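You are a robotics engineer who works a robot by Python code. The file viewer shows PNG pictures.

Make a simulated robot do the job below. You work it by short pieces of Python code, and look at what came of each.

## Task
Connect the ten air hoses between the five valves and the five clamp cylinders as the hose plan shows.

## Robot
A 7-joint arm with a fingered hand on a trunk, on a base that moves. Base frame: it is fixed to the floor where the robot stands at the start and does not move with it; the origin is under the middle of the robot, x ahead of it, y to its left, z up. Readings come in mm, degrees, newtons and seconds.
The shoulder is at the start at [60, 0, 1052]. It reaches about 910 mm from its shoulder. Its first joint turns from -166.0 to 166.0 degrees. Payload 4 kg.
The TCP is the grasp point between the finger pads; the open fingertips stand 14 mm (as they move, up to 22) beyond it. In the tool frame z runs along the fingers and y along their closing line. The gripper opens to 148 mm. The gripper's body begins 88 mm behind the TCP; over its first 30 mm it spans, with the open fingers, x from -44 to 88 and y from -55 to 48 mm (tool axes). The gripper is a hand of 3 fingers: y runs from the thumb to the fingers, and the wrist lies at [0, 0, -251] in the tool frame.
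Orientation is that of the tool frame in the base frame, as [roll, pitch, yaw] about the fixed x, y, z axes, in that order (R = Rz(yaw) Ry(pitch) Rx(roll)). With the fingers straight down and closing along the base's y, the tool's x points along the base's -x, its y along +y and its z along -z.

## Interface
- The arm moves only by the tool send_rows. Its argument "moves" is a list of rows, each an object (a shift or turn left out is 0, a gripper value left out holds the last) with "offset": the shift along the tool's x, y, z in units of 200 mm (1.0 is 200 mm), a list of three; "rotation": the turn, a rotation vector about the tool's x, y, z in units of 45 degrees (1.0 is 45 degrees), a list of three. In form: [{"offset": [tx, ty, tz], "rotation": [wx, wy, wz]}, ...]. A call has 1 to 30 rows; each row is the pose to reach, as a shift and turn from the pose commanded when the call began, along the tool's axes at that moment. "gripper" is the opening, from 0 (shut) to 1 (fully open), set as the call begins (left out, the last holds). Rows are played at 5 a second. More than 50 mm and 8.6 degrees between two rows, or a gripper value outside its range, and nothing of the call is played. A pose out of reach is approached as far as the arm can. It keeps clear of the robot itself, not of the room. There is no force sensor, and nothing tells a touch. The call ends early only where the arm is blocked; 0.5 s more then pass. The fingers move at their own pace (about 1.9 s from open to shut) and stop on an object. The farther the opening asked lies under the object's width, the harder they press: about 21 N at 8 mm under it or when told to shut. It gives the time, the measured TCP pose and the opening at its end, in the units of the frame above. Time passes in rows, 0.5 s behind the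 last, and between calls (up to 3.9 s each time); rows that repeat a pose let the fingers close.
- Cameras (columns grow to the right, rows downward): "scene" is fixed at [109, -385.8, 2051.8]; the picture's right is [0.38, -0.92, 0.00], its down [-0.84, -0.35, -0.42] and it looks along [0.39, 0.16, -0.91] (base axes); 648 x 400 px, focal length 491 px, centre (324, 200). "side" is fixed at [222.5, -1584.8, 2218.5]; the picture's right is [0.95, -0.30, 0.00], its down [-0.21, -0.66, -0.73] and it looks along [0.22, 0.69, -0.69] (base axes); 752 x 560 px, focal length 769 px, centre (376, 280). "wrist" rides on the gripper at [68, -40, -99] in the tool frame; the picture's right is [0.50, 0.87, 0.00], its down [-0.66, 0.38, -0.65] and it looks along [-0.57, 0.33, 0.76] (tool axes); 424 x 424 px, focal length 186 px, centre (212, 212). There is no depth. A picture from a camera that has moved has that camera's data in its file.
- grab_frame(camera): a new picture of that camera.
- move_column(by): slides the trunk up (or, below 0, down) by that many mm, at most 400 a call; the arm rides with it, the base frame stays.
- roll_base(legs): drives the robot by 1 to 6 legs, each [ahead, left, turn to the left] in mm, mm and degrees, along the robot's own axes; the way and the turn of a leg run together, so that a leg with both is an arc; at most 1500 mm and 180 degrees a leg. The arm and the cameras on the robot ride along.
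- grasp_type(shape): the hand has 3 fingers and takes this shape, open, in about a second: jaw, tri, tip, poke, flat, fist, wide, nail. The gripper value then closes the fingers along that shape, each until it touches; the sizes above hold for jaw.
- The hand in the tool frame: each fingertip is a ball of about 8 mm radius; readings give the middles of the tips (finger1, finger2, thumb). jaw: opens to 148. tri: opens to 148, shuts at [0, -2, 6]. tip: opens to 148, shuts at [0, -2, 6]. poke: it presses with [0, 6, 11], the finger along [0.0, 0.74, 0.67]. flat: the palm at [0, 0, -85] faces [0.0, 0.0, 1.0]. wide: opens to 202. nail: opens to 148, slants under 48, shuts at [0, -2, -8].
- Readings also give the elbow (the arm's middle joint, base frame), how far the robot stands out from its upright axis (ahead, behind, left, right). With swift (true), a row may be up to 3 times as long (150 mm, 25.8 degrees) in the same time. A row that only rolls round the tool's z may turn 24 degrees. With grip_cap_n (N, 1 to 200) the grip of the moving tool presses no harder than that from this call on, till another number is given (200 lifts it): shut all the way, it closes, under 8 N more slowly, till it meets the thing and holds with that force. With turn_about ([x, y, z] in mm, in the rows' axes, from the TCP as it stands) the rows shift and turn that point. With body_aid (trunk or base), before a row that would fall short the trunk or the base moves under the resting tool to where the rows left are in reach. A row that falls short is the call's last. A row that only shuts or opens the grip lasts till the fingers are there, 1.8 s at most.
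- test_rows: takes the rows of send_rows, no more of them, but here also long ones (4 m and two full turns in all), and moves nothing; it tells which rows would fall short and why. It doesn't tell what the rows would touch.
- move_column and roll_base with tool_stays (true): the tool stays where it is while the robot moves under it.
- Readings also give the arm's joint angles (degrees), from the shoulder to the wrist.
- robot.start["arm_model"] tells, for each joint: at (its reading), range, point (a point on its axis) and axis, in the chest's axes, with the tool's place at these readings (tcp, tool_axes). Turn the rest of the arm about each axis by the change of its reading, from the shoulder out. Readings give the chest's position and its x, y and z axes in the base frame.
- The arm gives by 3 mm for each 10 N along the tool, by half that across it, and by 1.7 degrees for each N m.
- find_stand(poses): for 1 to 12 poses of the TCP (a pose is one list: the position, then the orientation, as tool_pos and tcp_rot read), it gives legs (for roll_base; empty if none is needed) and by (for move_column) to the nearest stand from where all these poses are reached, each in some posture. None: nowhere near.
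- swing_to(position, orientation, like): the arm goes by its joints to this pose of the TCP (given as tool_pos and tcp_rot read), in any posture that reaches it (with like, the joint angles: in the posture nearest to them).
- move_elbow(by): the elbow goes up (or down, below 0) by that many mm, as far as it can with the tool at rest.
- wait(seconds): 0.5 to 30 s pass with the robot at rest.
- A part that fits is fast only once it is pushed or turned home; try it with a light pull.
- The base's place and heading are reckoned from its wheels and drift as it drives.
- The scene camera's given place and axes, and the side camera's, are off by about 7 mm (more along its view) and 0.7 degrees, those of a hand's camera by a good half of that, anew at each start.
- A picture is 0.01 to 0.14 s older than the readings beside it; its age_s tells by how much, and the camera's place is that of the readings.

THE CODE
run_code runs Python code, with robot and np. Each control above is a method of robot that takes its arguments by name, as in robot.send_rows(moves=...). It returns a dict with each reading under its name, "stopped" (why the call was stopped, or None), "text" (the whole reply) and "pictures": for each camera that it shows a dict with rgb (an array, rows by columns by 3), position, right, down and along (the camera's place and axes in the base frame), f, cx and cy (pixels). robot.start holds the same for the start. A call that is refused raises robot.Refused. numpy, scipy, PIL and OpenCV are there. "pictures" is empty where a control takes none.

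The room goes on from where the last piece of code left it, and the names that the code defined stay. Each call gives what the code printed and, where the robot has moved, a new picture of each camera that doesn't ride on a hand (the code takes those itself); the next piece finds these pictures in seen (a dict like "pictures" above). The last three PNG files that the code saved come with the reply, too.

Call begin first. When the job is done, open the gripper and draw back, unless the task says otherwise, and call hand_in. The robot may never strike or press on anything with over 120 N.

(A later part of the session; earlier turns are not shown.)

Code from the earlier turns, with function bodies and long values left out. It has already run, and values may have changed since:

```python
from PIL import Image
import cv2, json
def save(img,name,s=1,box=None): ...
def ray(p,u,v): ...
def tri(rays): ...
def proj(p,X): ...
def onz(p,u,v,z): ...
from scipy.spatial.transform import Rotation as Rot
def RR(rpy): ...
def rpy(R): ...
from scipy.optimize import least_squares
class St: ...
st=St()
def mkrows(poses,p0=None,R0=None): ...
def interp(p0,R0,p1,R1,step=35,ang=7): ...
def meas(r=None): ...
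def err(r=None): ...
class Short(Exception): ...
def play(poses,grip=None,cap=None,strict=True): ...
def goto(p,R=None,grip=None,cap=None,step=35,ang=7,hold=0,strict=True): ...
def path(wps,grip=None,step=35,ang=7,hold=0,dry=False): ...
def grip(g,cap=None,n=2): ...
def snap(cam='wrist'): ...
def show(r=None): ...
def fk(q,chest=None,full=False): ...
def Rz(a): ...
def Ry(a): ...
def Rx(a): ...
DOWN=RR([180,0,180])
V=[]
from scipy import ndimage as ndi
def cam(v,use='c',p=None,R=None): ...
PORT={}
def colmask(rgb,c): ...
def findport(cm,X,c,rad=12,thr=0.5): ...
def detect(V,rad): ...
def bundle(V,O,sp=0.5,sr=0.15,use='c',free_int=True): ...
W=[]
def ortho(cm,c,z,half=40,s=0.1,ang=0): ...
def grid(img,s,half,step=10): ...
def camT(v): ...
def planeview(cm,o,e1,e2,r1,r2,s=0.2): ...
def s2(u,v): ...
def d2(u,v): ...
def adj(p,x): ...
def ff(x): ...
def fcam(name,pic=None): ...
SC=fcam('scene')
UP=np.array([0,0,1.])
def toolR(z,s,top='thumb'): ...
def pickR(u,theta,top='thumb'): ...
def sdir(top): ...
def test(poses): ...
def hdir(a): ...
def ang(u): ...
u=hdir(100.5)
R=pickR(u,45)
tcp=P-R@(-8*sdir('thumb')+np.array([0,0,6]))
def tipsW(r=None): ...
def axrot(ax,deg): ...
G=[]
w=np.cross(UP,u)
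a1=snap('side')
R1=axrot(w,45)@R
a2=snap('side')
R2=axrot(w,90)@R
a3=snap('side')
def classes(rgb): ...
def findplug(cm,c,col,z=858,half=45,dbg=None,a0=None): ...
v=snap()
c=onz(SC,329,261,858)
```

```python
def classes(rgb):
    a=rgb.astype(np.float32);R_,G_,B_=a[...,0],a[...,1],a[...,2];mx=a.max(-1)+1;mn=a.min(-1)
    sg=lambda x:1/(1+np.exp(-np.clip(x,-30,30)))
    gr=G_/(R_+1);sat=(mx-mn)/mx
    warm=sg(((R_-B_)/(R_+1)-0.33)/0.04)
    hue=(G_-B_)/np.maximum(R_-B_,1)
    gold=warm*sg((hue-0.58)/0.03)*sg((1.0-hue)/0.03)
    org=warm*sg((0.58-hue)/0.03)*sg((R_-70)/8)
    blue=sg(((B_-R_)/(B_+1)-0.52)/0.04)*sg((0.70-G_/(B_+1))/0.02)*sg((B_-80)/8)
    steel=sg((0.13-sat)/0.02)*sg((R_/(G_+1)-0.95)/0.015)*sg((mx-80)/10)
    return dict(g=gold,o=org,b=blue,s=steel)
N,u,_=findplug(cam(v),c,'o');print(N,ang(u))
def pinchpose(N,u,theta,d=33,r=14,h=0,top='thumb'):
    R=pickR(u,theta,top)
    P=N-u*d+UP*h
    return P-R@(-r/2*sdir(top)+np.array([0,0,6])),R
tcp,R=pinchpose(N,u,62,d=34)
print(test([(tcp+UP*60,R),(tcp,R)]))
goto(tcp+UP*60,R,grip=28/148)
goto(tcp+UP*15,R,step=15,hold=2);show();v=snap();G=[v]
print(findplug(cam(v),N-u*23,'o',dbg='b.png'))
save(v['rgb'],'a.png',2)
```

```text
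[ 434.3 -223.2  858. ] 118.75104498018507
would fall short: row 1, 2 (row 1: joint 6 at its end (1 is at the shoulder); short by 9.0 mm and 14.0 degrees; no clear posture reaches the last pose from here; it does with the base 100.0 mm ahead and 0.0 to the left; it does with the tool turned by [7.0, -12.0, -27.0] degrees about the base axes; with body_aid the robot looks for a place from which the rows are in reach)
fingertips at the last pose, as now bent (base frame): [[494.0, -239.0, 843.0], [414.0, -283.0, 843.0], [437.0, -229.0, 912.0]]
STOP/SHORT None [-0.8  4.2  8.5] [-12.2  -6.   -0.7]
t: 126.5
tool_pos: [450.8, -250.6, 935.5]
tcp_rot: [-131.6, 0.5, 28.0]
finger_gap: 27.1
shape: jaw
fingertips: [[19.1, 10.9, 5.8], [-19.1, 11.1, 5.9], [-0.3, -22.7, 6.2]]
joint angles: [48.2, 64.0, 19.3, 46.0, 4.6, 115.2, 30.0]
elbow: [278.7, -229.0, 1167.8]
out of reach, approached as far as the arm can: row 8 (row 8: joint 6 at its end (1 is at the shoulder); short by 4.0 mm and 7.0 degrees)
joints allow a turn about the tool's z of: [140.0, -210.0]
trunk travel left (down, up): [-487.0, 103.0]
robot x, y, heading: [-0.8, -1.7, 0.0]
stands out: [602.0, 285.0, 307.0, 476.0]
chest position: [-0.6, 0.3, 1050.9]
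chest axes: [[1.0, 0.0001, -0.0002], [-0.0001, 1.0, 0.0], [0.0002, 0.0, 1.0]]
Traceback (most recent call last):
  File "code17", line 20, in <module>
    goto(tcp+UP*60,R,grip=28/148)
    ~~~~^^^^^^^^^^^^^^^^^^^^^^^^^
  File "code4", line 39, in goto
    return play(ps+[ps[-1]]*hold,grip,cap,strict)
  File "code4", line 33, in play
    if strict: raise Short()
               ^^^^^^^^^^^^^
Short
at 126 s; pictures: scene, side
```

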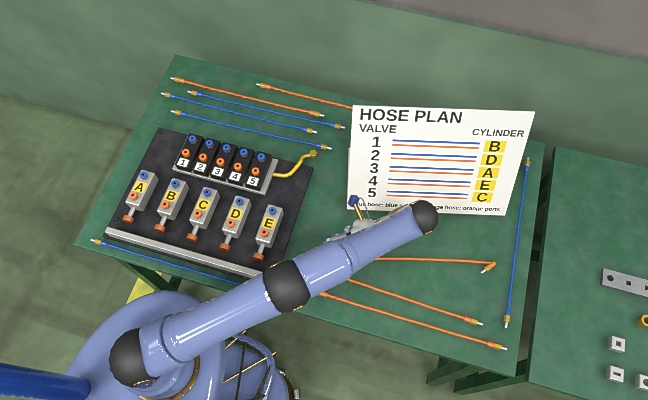

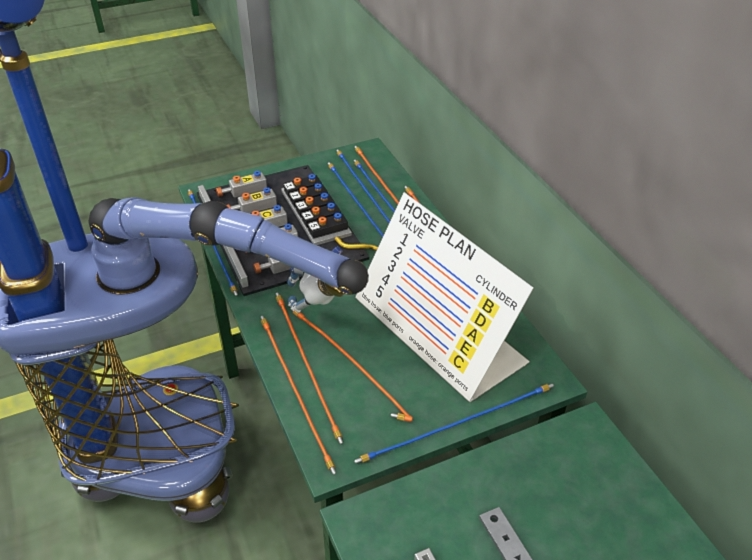

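```python
goto([450,-250,960],pickR(u,30))
r=robot.move_column(by=95,tool_stays=True);st.last=r;show();print(r['text'])
st.p,st.R=meas()
def ok(poses):
    t=test(poses);return t.startswith('every row is in reach'),t
for th_ in (50,55,60,65):
    tcp,R=pinchpose(N,u,th_,d=34)
    print(th_,test([(tcp+UP*20,R),(tcp,R)]).split('\n')[0])
```

```text
t 129.6 pos [449.3, -249.4, 957.5] rot [-149.6, -0.2, 28.5] gap 27.1 tips [[19.1, 10.9, 5.8], [-19.1, 11.1, 5.9], [-0.3, -22.7, 6.2]] q [49.1, 53.4, 18.1, 71.9, -1.0, 83.6, 27.3] err [-0.7  0.6 -2.5] [ 0.4  0.  -0.3]
t: 129.6
tool_pos: [449.3, -249.4, 957.5]
tcp_rot: [-149.6, -0.2, 28.5]
finger_gap: 27.1
shape: jaw
fingertips: [[19.1, 10.9, 5.8], [-19.1, 11.1, 5.9], [-0.3, -22.7, 6.2]]
joint angles: [49.1, 53.4, 18.1, 71.9, -1.0, 83.6, 27.3]
elbow: [258.4, -211.4, 1321.7]
trunk travel left (down, up): [-582.0, 8.0]
robot x, y, heading: [-0.8, -1.7, 0.0]
stands out: [570.0, 285.0, 307.0, 424.0]
chest position: [-0.3, 0.1, 1148.5]
chest axes: [[1.0, 0.0, -0.0001], [0.0, 1.0, 0.0001], [0.0001, -0.0001, 1.0]]
50 every row is in reach
55 would fall short: row 1, 2 (row 1: joint 6 at its end (1 is at the shoulder); short by 5.0 mm and 2.0 degrees; no clear posture reaches the last pose from here; it does with the base 100.0 mm ahead and 0.0 to the left; it does with the tool turned by [-6.0, -10.0, -9.0] degrees about the base axes; with body_aid the robot looks for a place from which the rows are in reach)
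60 would fall short: row 1, 2 (row 1: joint 6 at its end (1 is at the shoulder); short by 16.0 mm and 7.0 degrees; no clear posture reaches the last pose from here; it does with the base 100.0 mm ahead and 0.0 to the left; it does with the tool turned by [-13.0, -20.0, -18.0] degrees about the base axes; with body_aid the robot looks for a place from which the rows are in reach)
65 would fall short: row 1, 2 (row 1: joint 6 at its end (1 is at the shoulder); short by 24.0 mm and 12.0 degrees; no clear posture reaches the last pose from here; it does with the base 71.0 mm ahead and -71.0 to the left; it does with the tool turned by [-14.0, -18.0, -19.0] degrees about the base axes; with body_aid the robot looks for a place from which the rows are in reach)
at 130 s; pictures: scene, side
```

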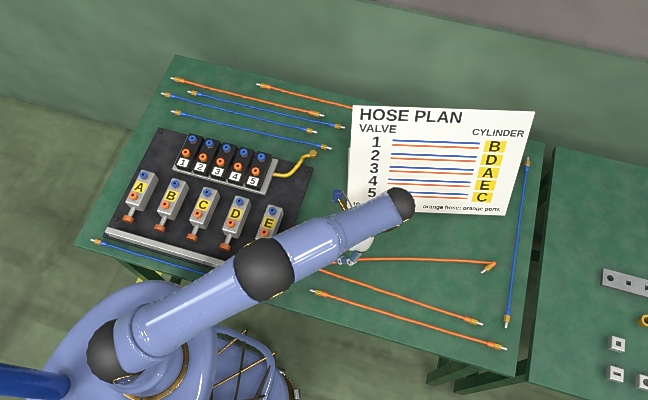

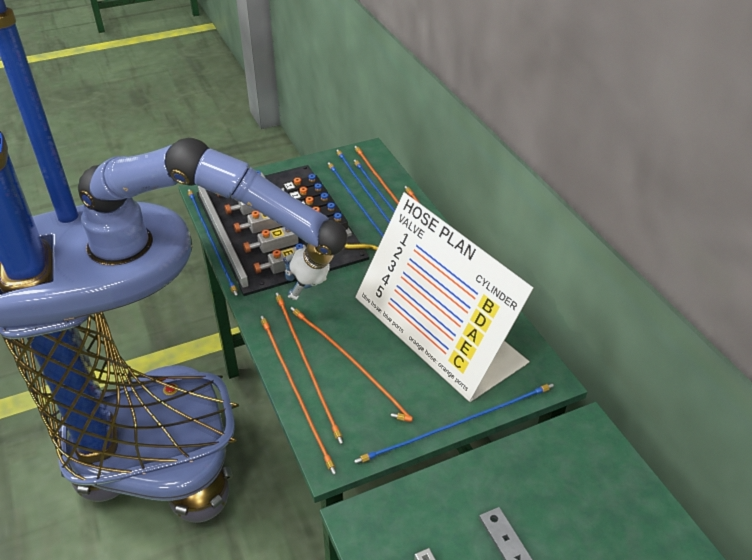

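```python
def short(tag=''):
    r=st.last;e,er=err();print(tag,'gap',r['finger_gap'],'tips',r['fingertips'],'e',e,'tipz',tipsW()[:,2])
tcp,R=pinchpose(N,u,50,d=34)
goto(tcp+UP*25,R,step=20,grip=27/148,hold=2);v=snap();print(findplug(cam(v),N-u*23,'o',dbg='b.png'))
G=[]
goto(tcp+UP*3,R,step=8,hold=1);short('3');G.append(snap())
goto(tcp-UP*1,R,step=8,hold=1);short('-1')
grip(18/148,cap=200,n=2);short('g18')
goto(tcp-UP*4,R,step=8,hold=1);short('-4');G.append(snap())
for g in (13,9):
    grip(g/148,n=3);short('g%d'%g);G.append(snap())
goto(tcp+UP*10,R,step=5,hold=1);short('up');G.append(snap())
grip(5/148,n=3);short('g5');G.append(snap())
save(np.vstack([np.hstack([g['rgb'][100:300,112:312] for g in G[i:i+3]]) for i in (0,3)]),'a.png',3)
```

```text
(array([ 431. , -224.5,  858. ]), array([-0.5,  0.9,  0. ]), np.float64(361.25289076671896))
3 gap 25.7 tips [[18.5, 11.4, 6.0], [-19.1, 11.1, 5.9], [0.1, -21.7, 6.2]] e [0.5 1.5 2. ] tipz [859.6 859.9 884.9]
-1 gap 25.6 tips [[18.5, 8.9, 5.9], [-18.8, 10.1, 5.8], [0.1, -21.7, 6.2]] e [ 1.5 -0.6  3.6] tipz [859.2 858.3 882.4]
g18 gap 17.5 tips [[12.4, 6.3, 4.4], [-11.5, 5.6, 4.4], [0.0, -13.4, 4.8]] e [1.1 0.4 2. ] tipz [860.5 861.1 875.4]
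-4 gap 18.2 tips [[14.7, 7.3, 5.1], [-15.0, 7.4, 5.6], [0.0, -16.8, 5.5]] e [1.4 0.8 4.7] tipz [859.  858.6 877.2]
g13 gap 14.7 tips [[11.2, 3.4, 3.3], [-11.0, 3.2, 3.8], [0.8, -11.2, 4.1]] e [0.7 0.7 3.5] tipz [862.  861.8 872.6]
g9 gap 11.8 tips [[10.1, 2.6, 4.0], [-9.2, 2.9, 3.7], [-0.1, -6.8, 1.8]] e [0.7 0.7 3.4] tipz [862.1 862.  870.7]
up gap 12.5 tips [[10.1, 2.6, 4.0], [-9.2, 2.9, 3.7], [0.2, -6.2, 1.4]] e [1.8 0.4 1.7] tipz [874.4 874.3 882.7]
g5 gap 12.8 tips [[10.1, 2.6, 4.0], [-9.2, 2.9, 3.7], [-0.3, -4.1, 0.0]] e [1.9 0.3 1.7] tipz [874.4 874.3 882. ]
at 140 s; pictures: scene, side, b.png, a.png
```

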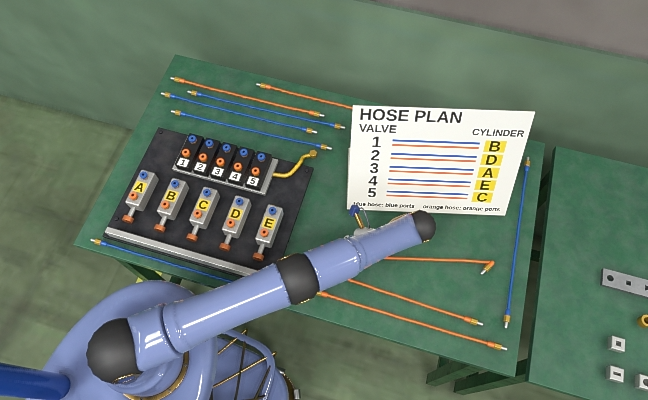

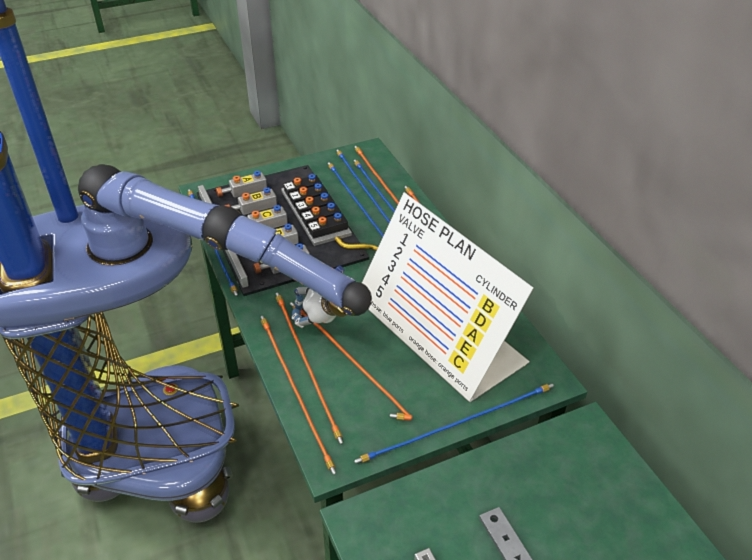

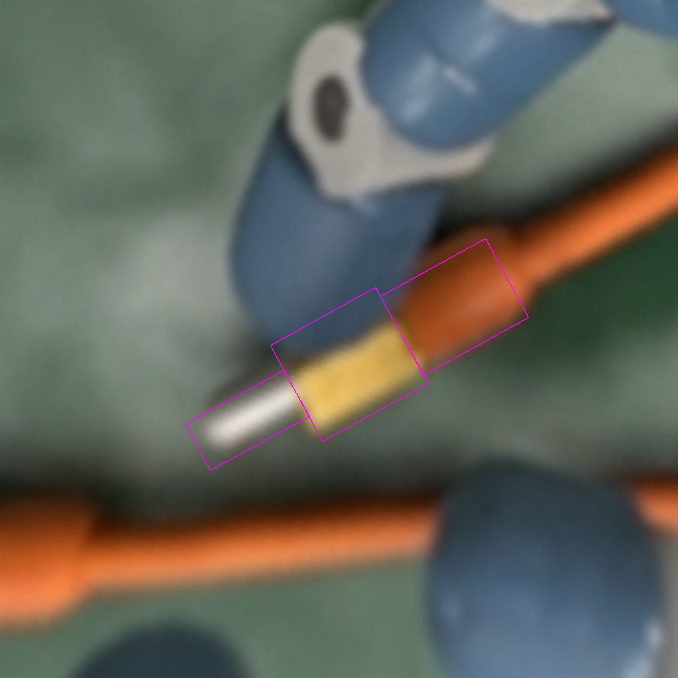

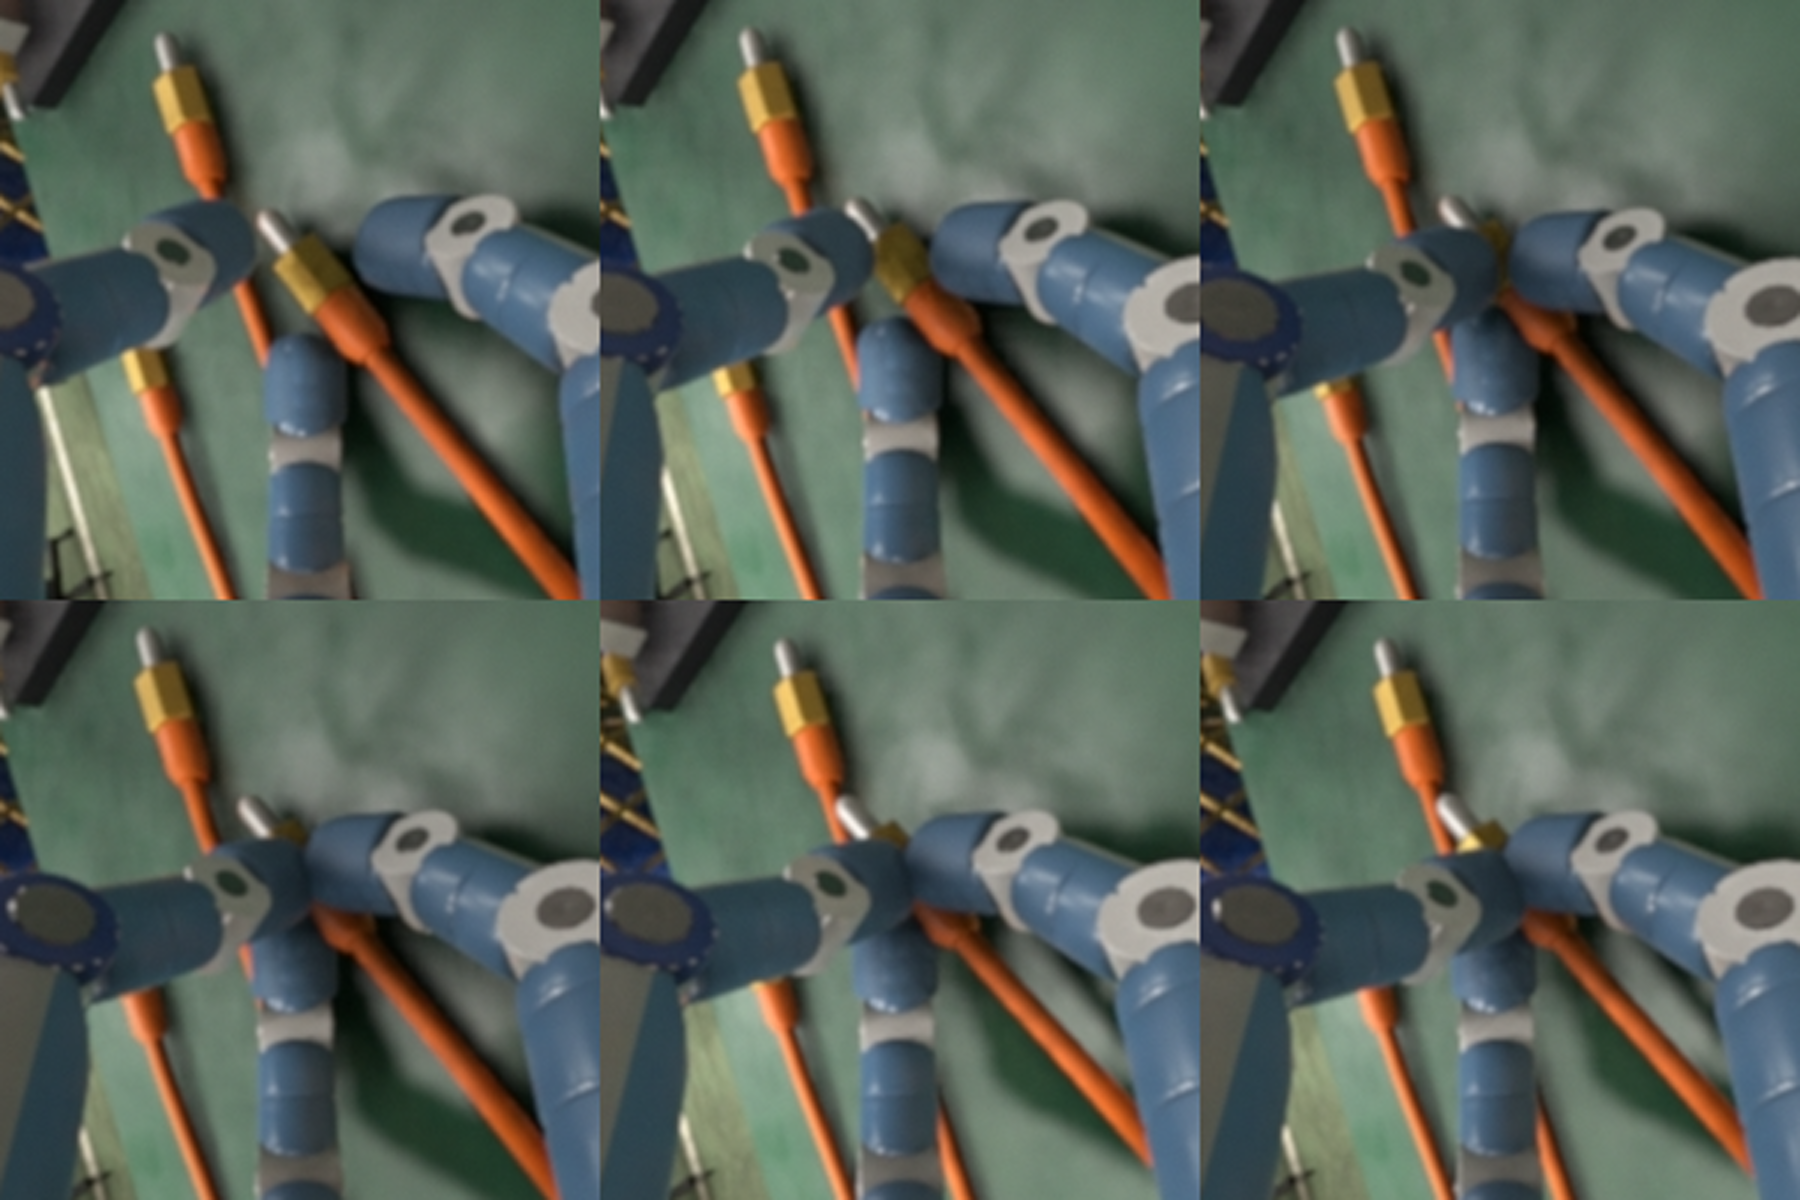

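```python
R3=Rz(-20)@R
goto(tcp+[55,20,8],R3,step=10,ang=4);goto(tcp+[55,20,1],R3,step=5,hold=1);grip(0.2,n=2)
goto(st.p+UP*60,R3,step=20)
goto([500,-230,930],pickR(hdir(100),0),grip=0.6,hold=2);v=snap()
N,u,cst=findplug(cam(v),[500,-230],'o',dbg='b.png');print(N,ang(u),cst)
def cR(u,sign=1,alpha=0):
    # tool x along sign*u, pointing down
    z=-UP;x=sign*u;return np.array([x,np.cross(z,x),z]).T
R=cR(u,1);print(rpy(R),rpy(st.R))
def cpose(P,R,y=-3.0): return P-R@np.array([0,y,6])
tcp=cpose(N-u*31+UP*1,R)
G=[]
goto(tcp+UP*30,R,grip=36/148,hold=2);G.append(snap())
goto(tcp+UP*0,R,step=10,hold=1);short();G.append(snap())
grip(0,cap=10,n=6);short();G.append(snap())
goto(tcp+UP*20,R,step=6,hold=1);short();G.append(snap())
grip(0,cap=25,n=6);short();G.append(snap())
robot.wait(seconds=5);G.append(snap());short()
save(np.vstack([np.hstack([g['rgb'][100:300,112:312] for g in G[i:i+3]]) for i in (0,3)]),'a.png',2.5)
```

```text
[ 499.5 -197.   858. ] 101.39297869649747 141.09468802306836
[180.    0.  101.4] [180.   0.  10.]
 gap 35.6 tips [[22.2, 11.7, 6.1], [-23.4, 13.6, 6.5], [0.3, -25.4, 5.7]] e [0.7 0.1 2.3] tipz [861.2 860.9 861.5]
 gap 13.3 tips [[7.6, 8.2, 2.9], [-5.5, 6.9, 4.5], [0.3, -14.0, 5.7]] e [0.6 0.2 2.7] tipz [864.8 863.2 861.9]
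 gap 12.8 tips [[9.0, 7.9, 3.3], [-5.5, 6.9, 4.5], [0.3, -14.0, 5.7]] e [ 1.6 -0.2  2.6] tipz [884.3 883.1 881.8]
 gap 12.8 tips [[9.0, 7.9, 3.3], [-5.5, 6.9, 4.5], [0.3, -14.0, 5.7]] e [ 1.8 -0.1  2.3] tipz [884.  882.8 881.5]
 gap 12.8 tips [[9.0, 7.9, 3.3], [-5.5, 6.9, 4.5], [0.3, -14.0, 5.7]] e [ 1.8 -0.1  2.3] tipz [884.  882.8 881.5]
at 161 s; pictures: scene, side, b.png, a.png
```

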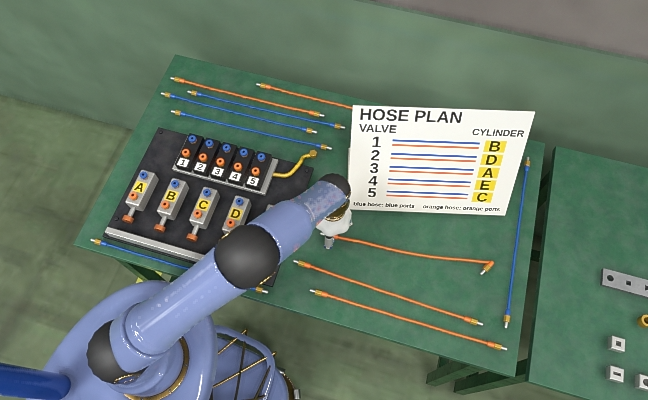

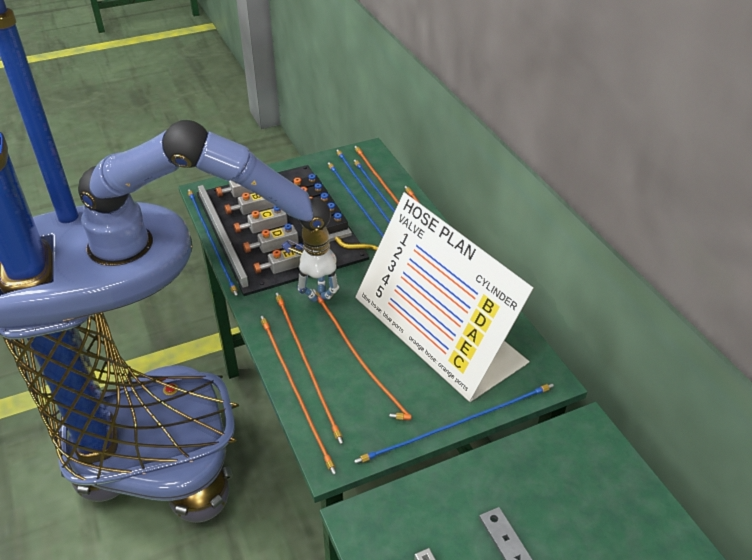

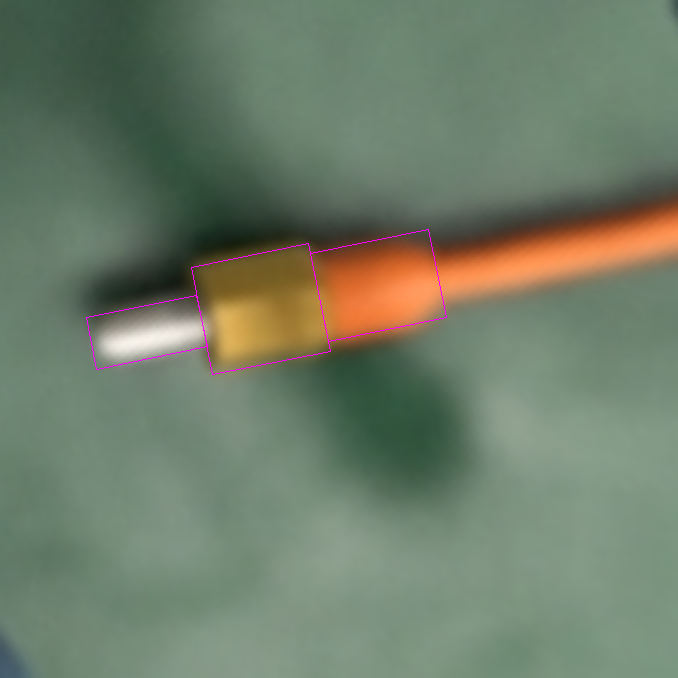

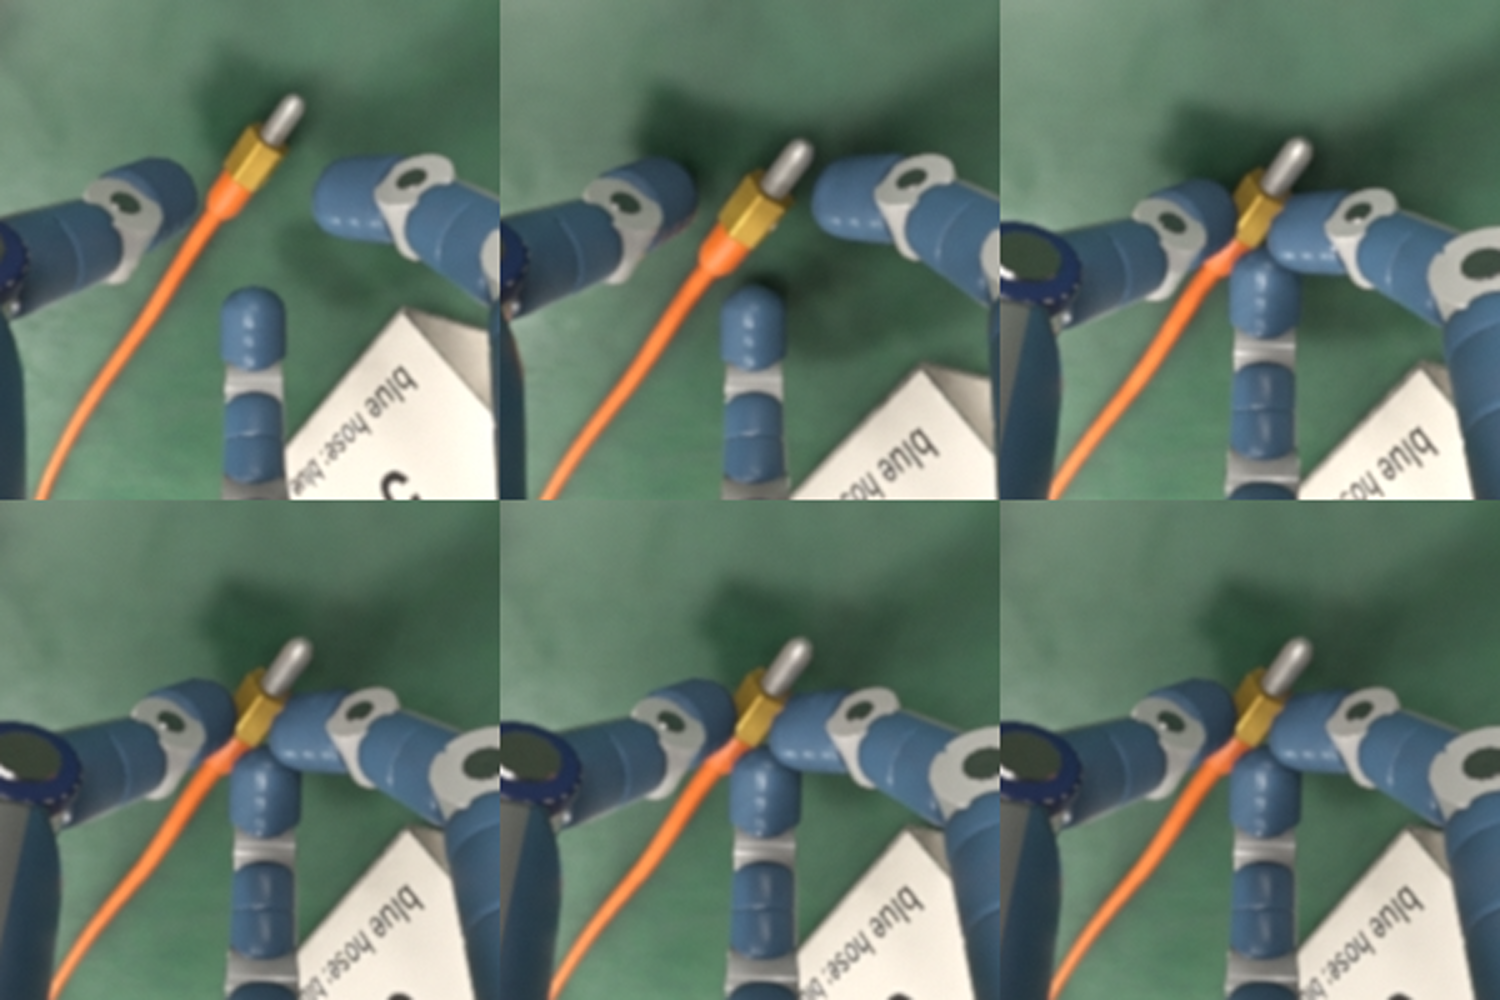

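```python
ey=PORT['Ab']-PORT['Eb'];ey[2]=0;ey/=np.linalg.norm(ey);ex=np.cross(ey,UP);BA=ang(ex)
B0=PORT['3o'].copy();B0[2]=0
def bw(X,Y,z=0): return B0+ex*X+ey*Y+UP*z
def wb(P): d=np.asarray(P)-B0;return np.array([d@ex,d@ey,d[2]])
print(BA,{k:wb(v_).round(1).tolist() for k,v_ in PORT.items()})
def boardview(cm,z,Xr,Yr,s=0.4,step=20):
    gx=np.arange(Xr[1],Xr[0],-s);gy=np.arange(Yr[1],Yr[0],-s);b,a=np.meshgrid(gy,gx)
    XX=B0+a[...,None]*ex+b[...,None]*ey+UP*z
    uv=proj(cm,XX).astype(np.float32);im=cv2.remap(cm['rgb'],uv[...,0],uv[...,1],cv2.INTER_CUBIC)
    for X in range(int(np.ceil(Xr[0]/step))*step,int(Xr[1])+1,step):
        for Y in range(int(np.ceil(Yr[0]/step))*step,int(Yr[1])+1,step):
            pt=(int((Yr[1]-Y)/s),int((Xr[1]-X)/s));big=X%100==0 and Y%100==0
            cv2.circle(im,pt,3 if big else 1,(255,0,255),-1)
            if big: cv2.putText(im,'%d,%d'%(X,Y),(pt[0]+3,pt[1]-3),0,0.4,(255,255,255),1)
    return im
Image.fromarray(np.hstack([boardview(cam(V[6]),902.5,(-280,120),(-280,-100),0.45),boardview(cam(V[7]),902.5,(-280,120),(-280,-100),0.45),boardview(cam(V[0]),861,(-280,120),(-280,-100),0.45),boardview(cam(V[7]),861,(-280,120),(-280,-100),0.45)])).save('a.png')
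Image.fromarray(np.hstack([boardview(cam(W[0]),851,(-320,-180),(-400,-150),0.4),boardview(cam(V[0]),851,(-320,-180),(-150,300),0.4)])).save('b.png')
```

```text
6.606496273098608 {'1o': [0.1, 99.9, 916.2], '1b': [45.0, 99.9, 916.2], '2o': [0.0, 49.9, 916.2], '2b': [45.0, 50.0, 916.2], '3o': [0.0, 0.0, 916.3], '3b': [45.1, 0.0, 916.1], '4o': [0.0, -49.9, 916.2], '4b': [45.0, -49.9, 916.1], '5o': [-0.0, -99.9, 916.2], '5b': [44.9, -99.8, 916.1], 'Ab': [-94.9, 179.8, 916.3], 'Ao': [-156.9, 180.0, 916.3], 'Bb': [-94.9, 89.9, 916.3], 'Bo': [-156.8, 89.9, 916.3], 'Cb': [-94.9, -0.0, 916.3], 'Co': [-156.8, 0.0, 916.3], 'Db': [-94.9, -89.9, 916.2], 'Do': [-156.8, -89.8, 916.3], 'Eb': [-94.9, -179.7, 916.3], 'Eo': [-156.8, -179.7, 916.4]}
at 161 s; pictures: a.png, b.png
```

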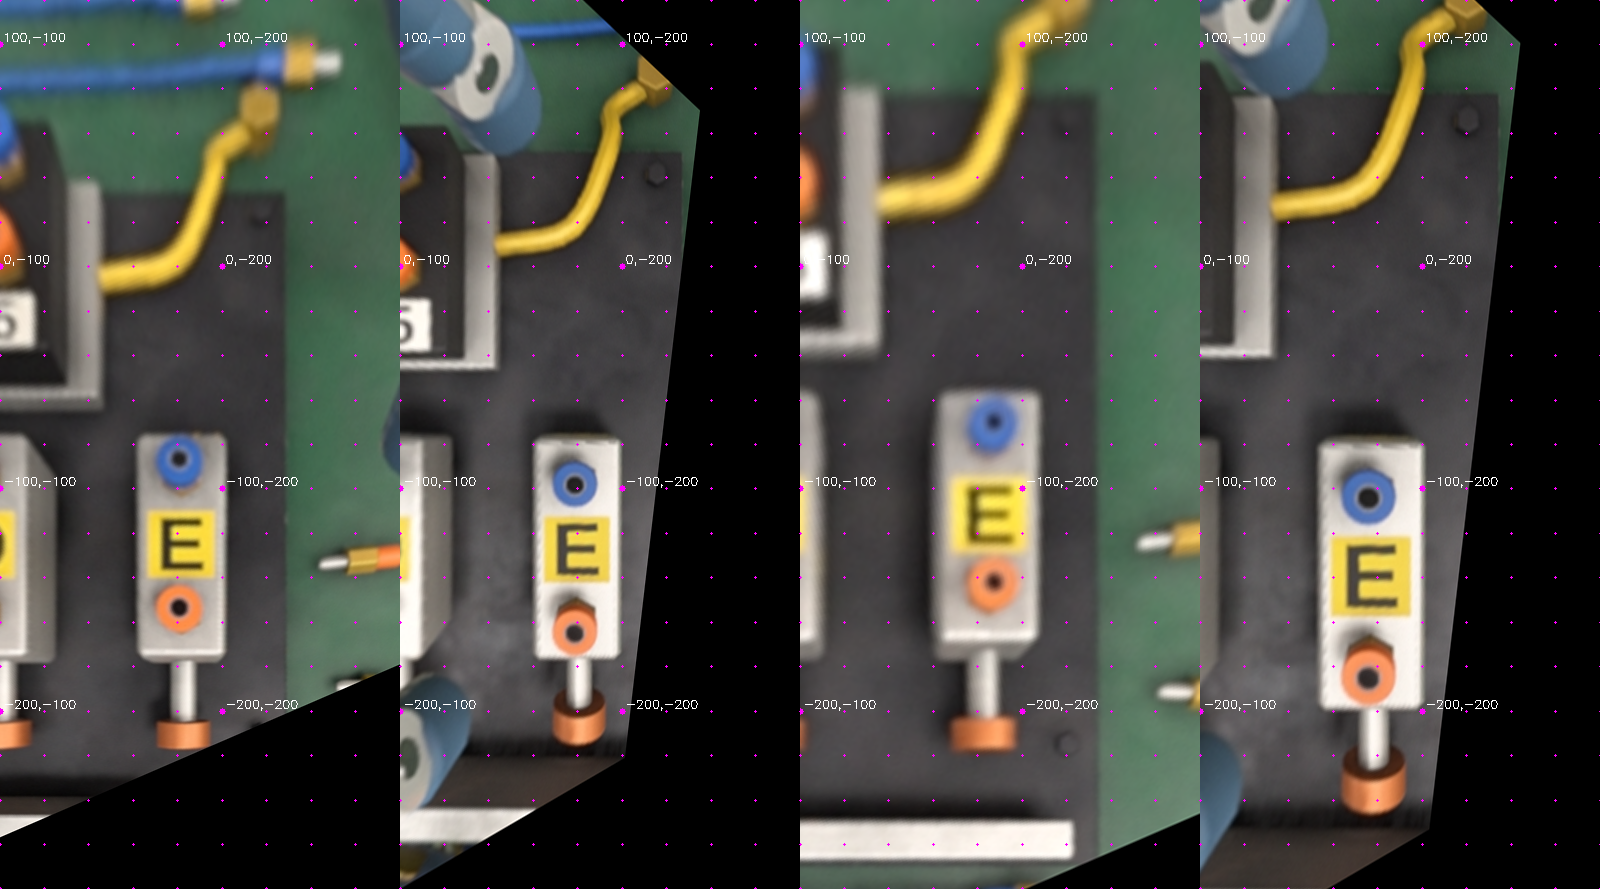

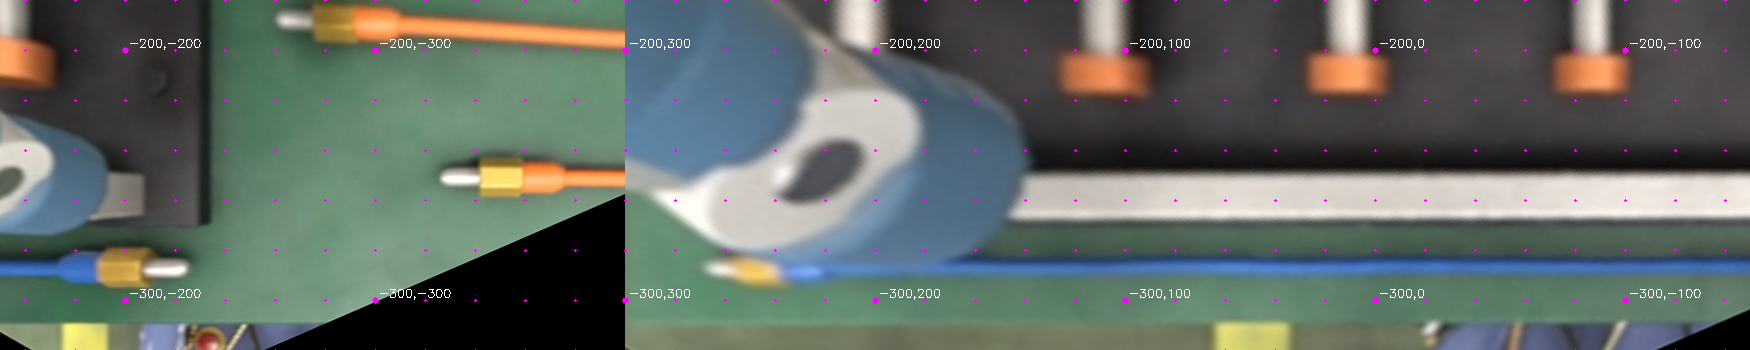

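```python
goto(tcp+UP*0,R,step=6,hold=1);grip(36/148,n=2)
goto(tcp+UP*30,R,hold=2);v=snap()
N,u,cst=findplug(cam(v),N-u*23,'o');print(N,ang(u),cst)
R=cR(u,1);tcp=cpose(N-u*34+UP*1,R)
goto(tcp-UP*2.5,R,step=10,hold=1);short()
grip(0,cap=10,n=6);short();G=[snap()]
goto(tcp+UP*70,R,step=10,hold=1);short();G.append(snap())
EDGE=-309.5;ZT=851
def pivpose(Y,phi,alpha,L,c,gap=0,depth=4.5,lift=0):
    S=bw(EDGE-3.5-gap,Y,ZT-depth+lift)
    C=S+(L-3.5)*(-np.sin(np.radians(phi))*ex+np.cos(np.radians(phi))*UP)
    R=axrot(ey,alpha)@cR(ex,1)
    return C-R@np.asarray(c,float),R
cpt=[0,-3.3,7]
p1,R1=pivpose(-280,45,45,34,cpt,gap=6,lift=30)
print(p1,R1@[1,0,0],R1@[0,0,1],test([(p1,R1),pivpose(-280,45,45,34,cpt,gap=6),pivpose(-280,0,0,34,cpt)]))
path([([420,-230,940],cR(hdir(50),1)),([p1[0]+20,p1[1],940],cR(ex,1)),(p1,R1)],step=20,ang=6,hold=2);short();show();G.append(snap())
save(np.hstack([g['rgb'] for g in G]),'a.png',1.4)
```

```text
[ 496.9 -197.7  858. ] 101.3895311963685 129.57103017085987
 gap 37.0 tips [[23.8, 12.8, 5.3], [-22.0, 13.2, 6.4], [0.9, -26.8, 5.7]] e [ 1.4 -1.8  2.3] tipz [859.5 858.5 859. ]
 gap 13.3 tips [[7.9, 6.6, 2.7], [-6.1, 6.4, 3.2], [-0.1, -15.8, 5.9]] e [ 1.3 -2.   2.7] tipz [862.5 862.  859.2]
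 gap 12.5 tips [[6.6, 6.9, 3.7], [-6.1, 6.5, 4.3], [-0.1, -15.8, 5.9]] e [0.9 0.4 1.4] tipz [932.7 932.2 930.4]
[ 269.2 -196.9  903. ] [ 0.7  0.1 -0.7] [-0.7 -0.1 -0.7] every row is in reach
fingertips at the last pose, as now bent (base frame): [[300.0, -200.0, 883.0], [287.0, -201.0, 882.0], [291.0, -179.0, 880.0]]
 gap 12.6 tips [[6.6, 6.9, 3.7], [-6.4, 7.2, 4.3], [0.6, -13.5, 6.2]] e [ 1.  -1.2  1.7] tipz [897.4 906.2 899.9]
t 174.3 pos [270.2, -198.1, 904.7] rot [179.8, 45.1, 6.6] gap 12.6 tips [[6.6, 6.9, 3.7], [-6.4, 7.2, 4.3], [0.6, -13.5, 6.2]] q [24.4, 44.2, -0.1, 112.1, -23.7, 66.2, 76.9] err [ 1.  -1.2  1.7] [-0.2  0.1  0.1]
at 174 s; pictures: scene, side, a.png
```

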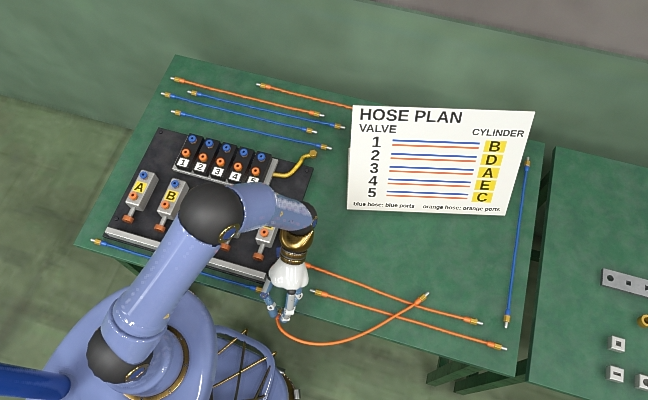

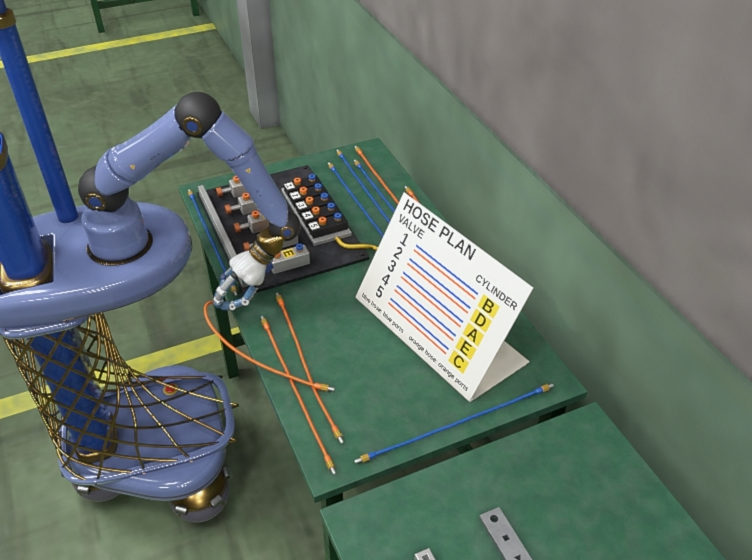

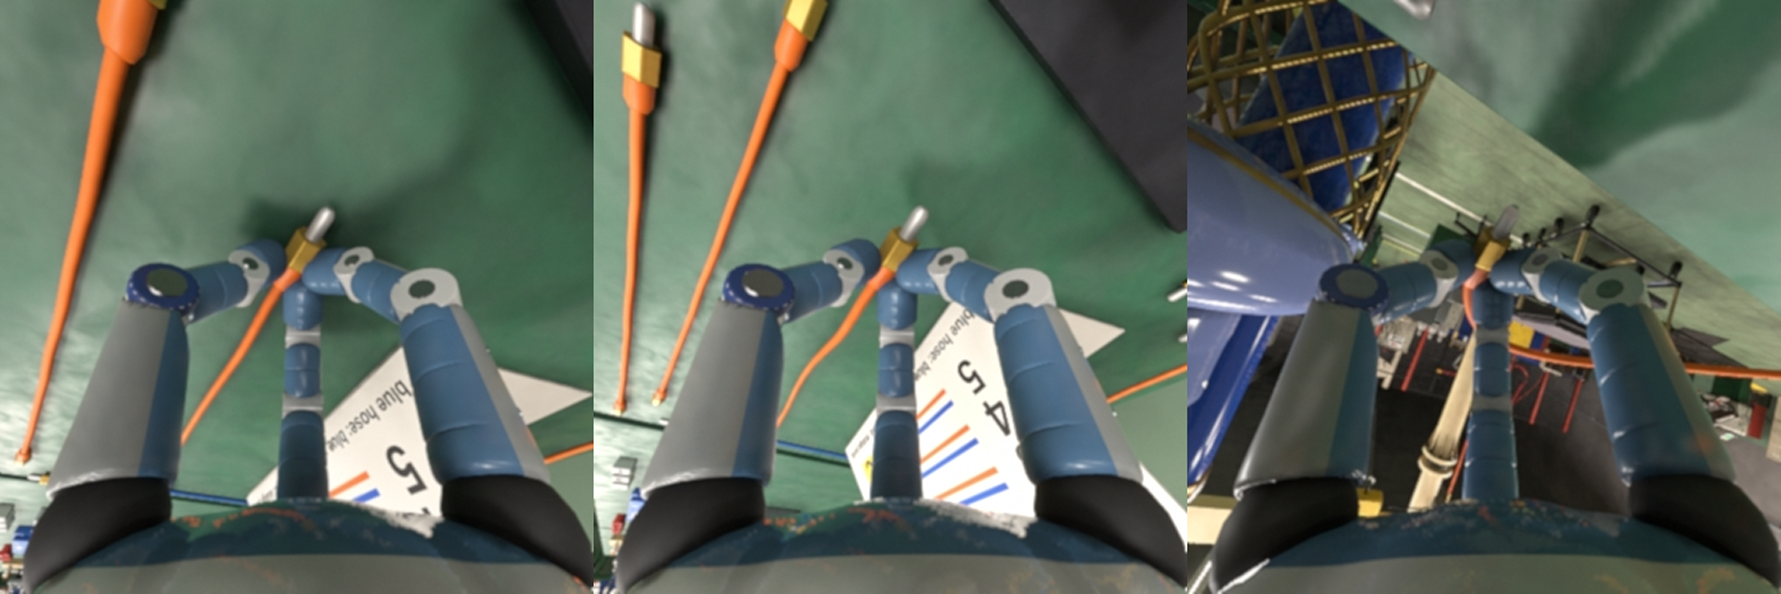

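```python
G=[];Sd=[]
def rec(tag=''):
    G.append(snap());short(tag)
goto(*pivpose(-280,45,45,34,cpt,gap=3),step=8,hold=1);rec('start')
for f in (36,27,18,9,0):
    ps=[pivpose(-280,a,a,34,cpt) for a in np.linspace(f+9,f,4)]
    play(ps+ps[-1:]);rec(f)
    if st.last['finger_gap']<4: break
save(np.vstack([np.hstack([g['rgb'][80:280,112:312] for g in G[i:i+3]]) for i in (0,3)]),'a.png',2.5)
```

```text
start gap 12.6 tips [[6.6, 6.9, 3.7], [-6.4, 7.2, 4.3], [0.6, -13.5, 6.2]] e [ 0.1 -1.7  1.5] tipz [867.2 876.  869.7]
36 gap 3.1 tips [[8.5, 4.6, 6.2], [-6.3, 3.5, 4.9], [0.6, -9.0, 5.7]] e [1.8 0.1 0.9] tipz [867.7 877.4 872.7]
Traceback (most recent call last):
  File "code23", line 10, in <module>
    save(np.vstack([np.hstack([g['rgb'][80:280,112:312] for g in G[i:i+3]]) for i in (0,3)]),'a.png',2.5)
                    ~~~~~~~~~^^^^^^^^^^^^^^^^^^^^^^^^^^^^^^^^^^^^^^^^^^^^^^
ValueError: need at least one array to concatenate
at 178 s; pictures: scene, side
```

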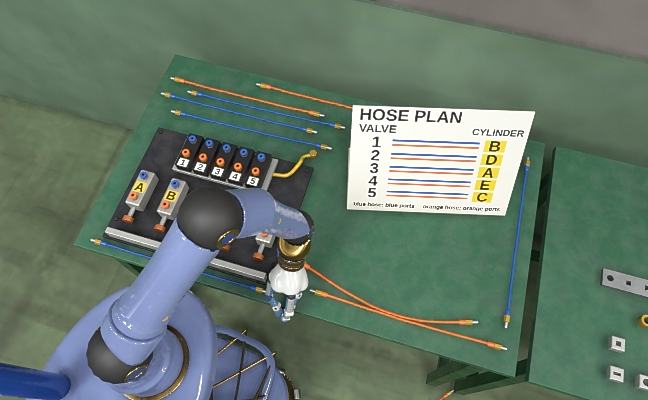

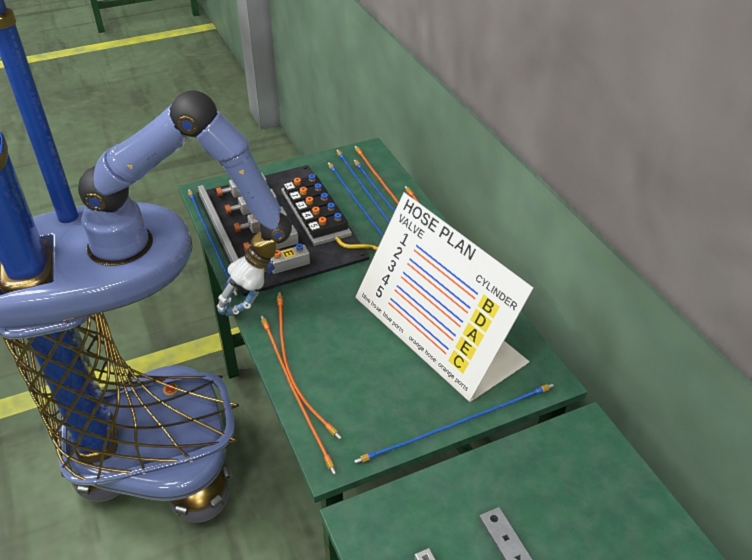

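```python
save(np.hstack([g['rgb'][80:280,112:312] for g in G]),'a.png',3)
goto([300,-330,980],cR(ex,1),grip=1.0,hold=2)
goto([230,-450,980],cR(hdir(90),1),hold=2);v=snap()
save(v['rgb'],'b.png',2)
print(onz(SC,450,395,5))
```

```text
[ 381.8 -792.3    5. ]
at 183 s; pictures: scene, side, a.png, b.png
```

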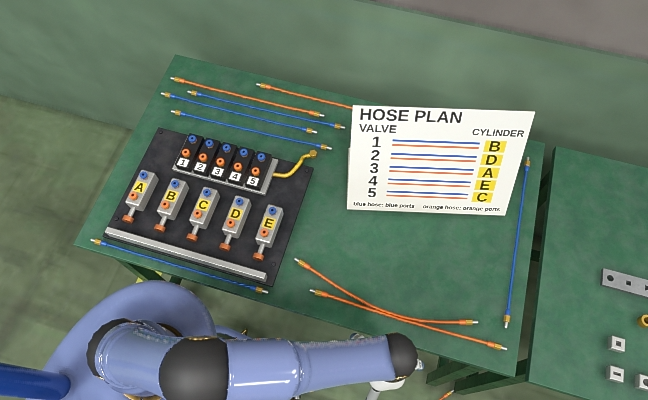

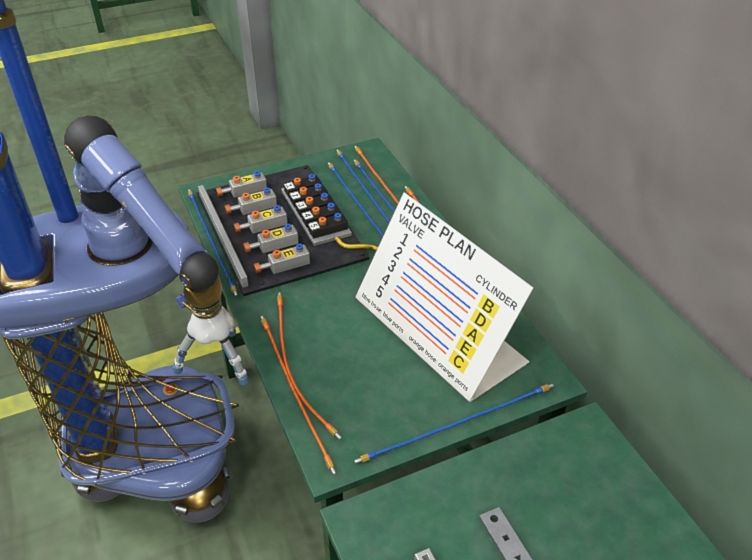

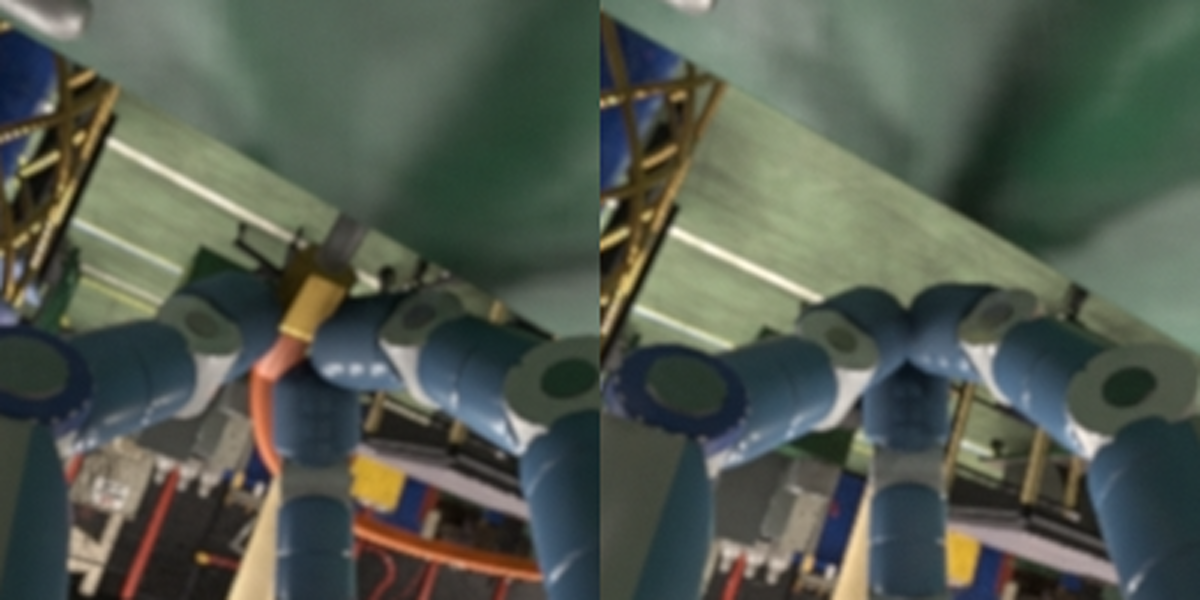

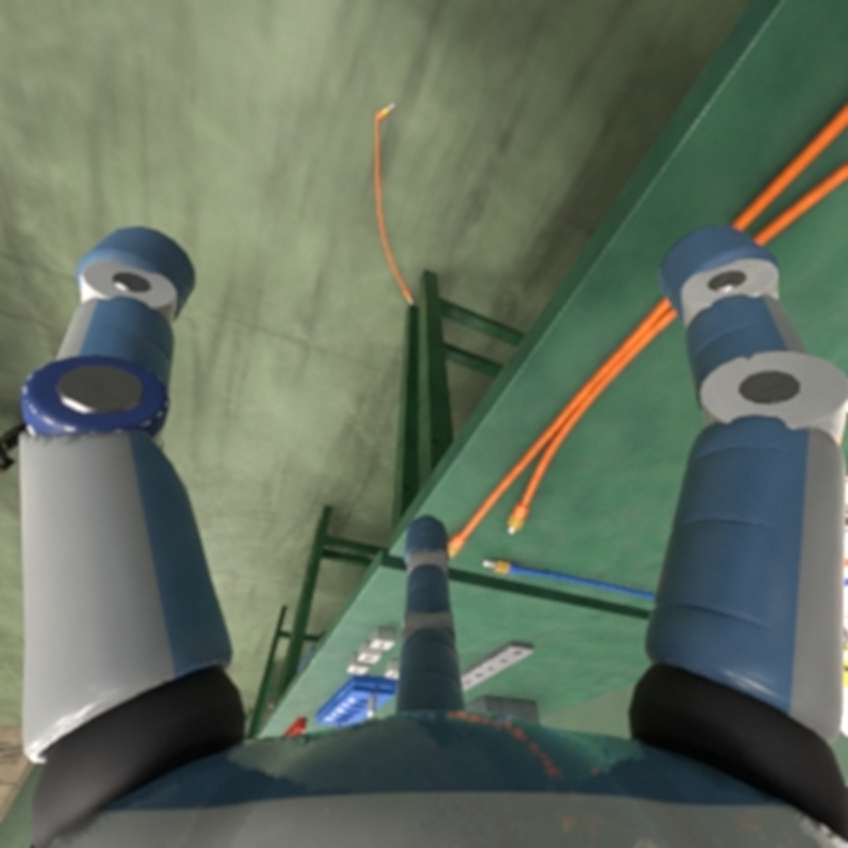

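```python
cm=cam(v)
for n,(a,b) in dict(free=(385,110),j=(377,118),m1=(376,180),m2=(385,245),stiff=(408,298),leg1=(430,272),leg2=(411,307)).items(): print(n,onz(cm,a/2-.25,b/2-.25,5))
print(st.last['text'])
for P in ([170,-480,12],[250,-650,12]):
    print(robot.find_stand(poses=[[*P,180,0,60],[P[0],P[1],200,180,0,60]])['text'])
```

```text
free [ 129.8 -439.3    5. ]
j [ 120.4 -460.4    5. ]
m1 [ 168.1 -567.3    5. ]
m2 [ 252.1 -689.3    5. ]
stiff [ 375.3 -787.1    5. ]
leg1 [ 393.3 -690.2    5. ]
leg2 [ 396.2 -806.9    5. ]
t: 182.6
tool_pos: [230.4, -450.5, 981.0]
tcp_rot: [179.7, 0.0, 90.2]
finger_gap: 148.0
shape: jaw
fingertips: [[71.3, 40.0, 6.8], [-70.9, 40.9, 5.8], [-0.4, -82.0, 5.9]]
joint angles: [87.4, 34.4, 24.6, 97.9, -17.2, 51.3, -56.0]
elbow: [85.5, -215.3, 1405.5]
joints allow a turn about the tool's z of: [290.0, -150.0]
trunk travel left (down, up): [-582.0, 8.0]
robot x, y, heading: [-0.8, -1.7, 0.0]
stands out: [285.0, 285.0, 307.0, 533.0]
chest position: [1.4, -0.4, 1148.1]
chest axes: [[1.0, 0.0, -0.0001], [0.0, 1.0, 0.0], [0.0001, 0.0, 1.0]]
legs: [[0.0, -150.0, 0.0]]
by: -500.0
legs: [[150.0, -300.0, 0.0]]
by: -500.0
at 183 s; pictures: scene, side
```

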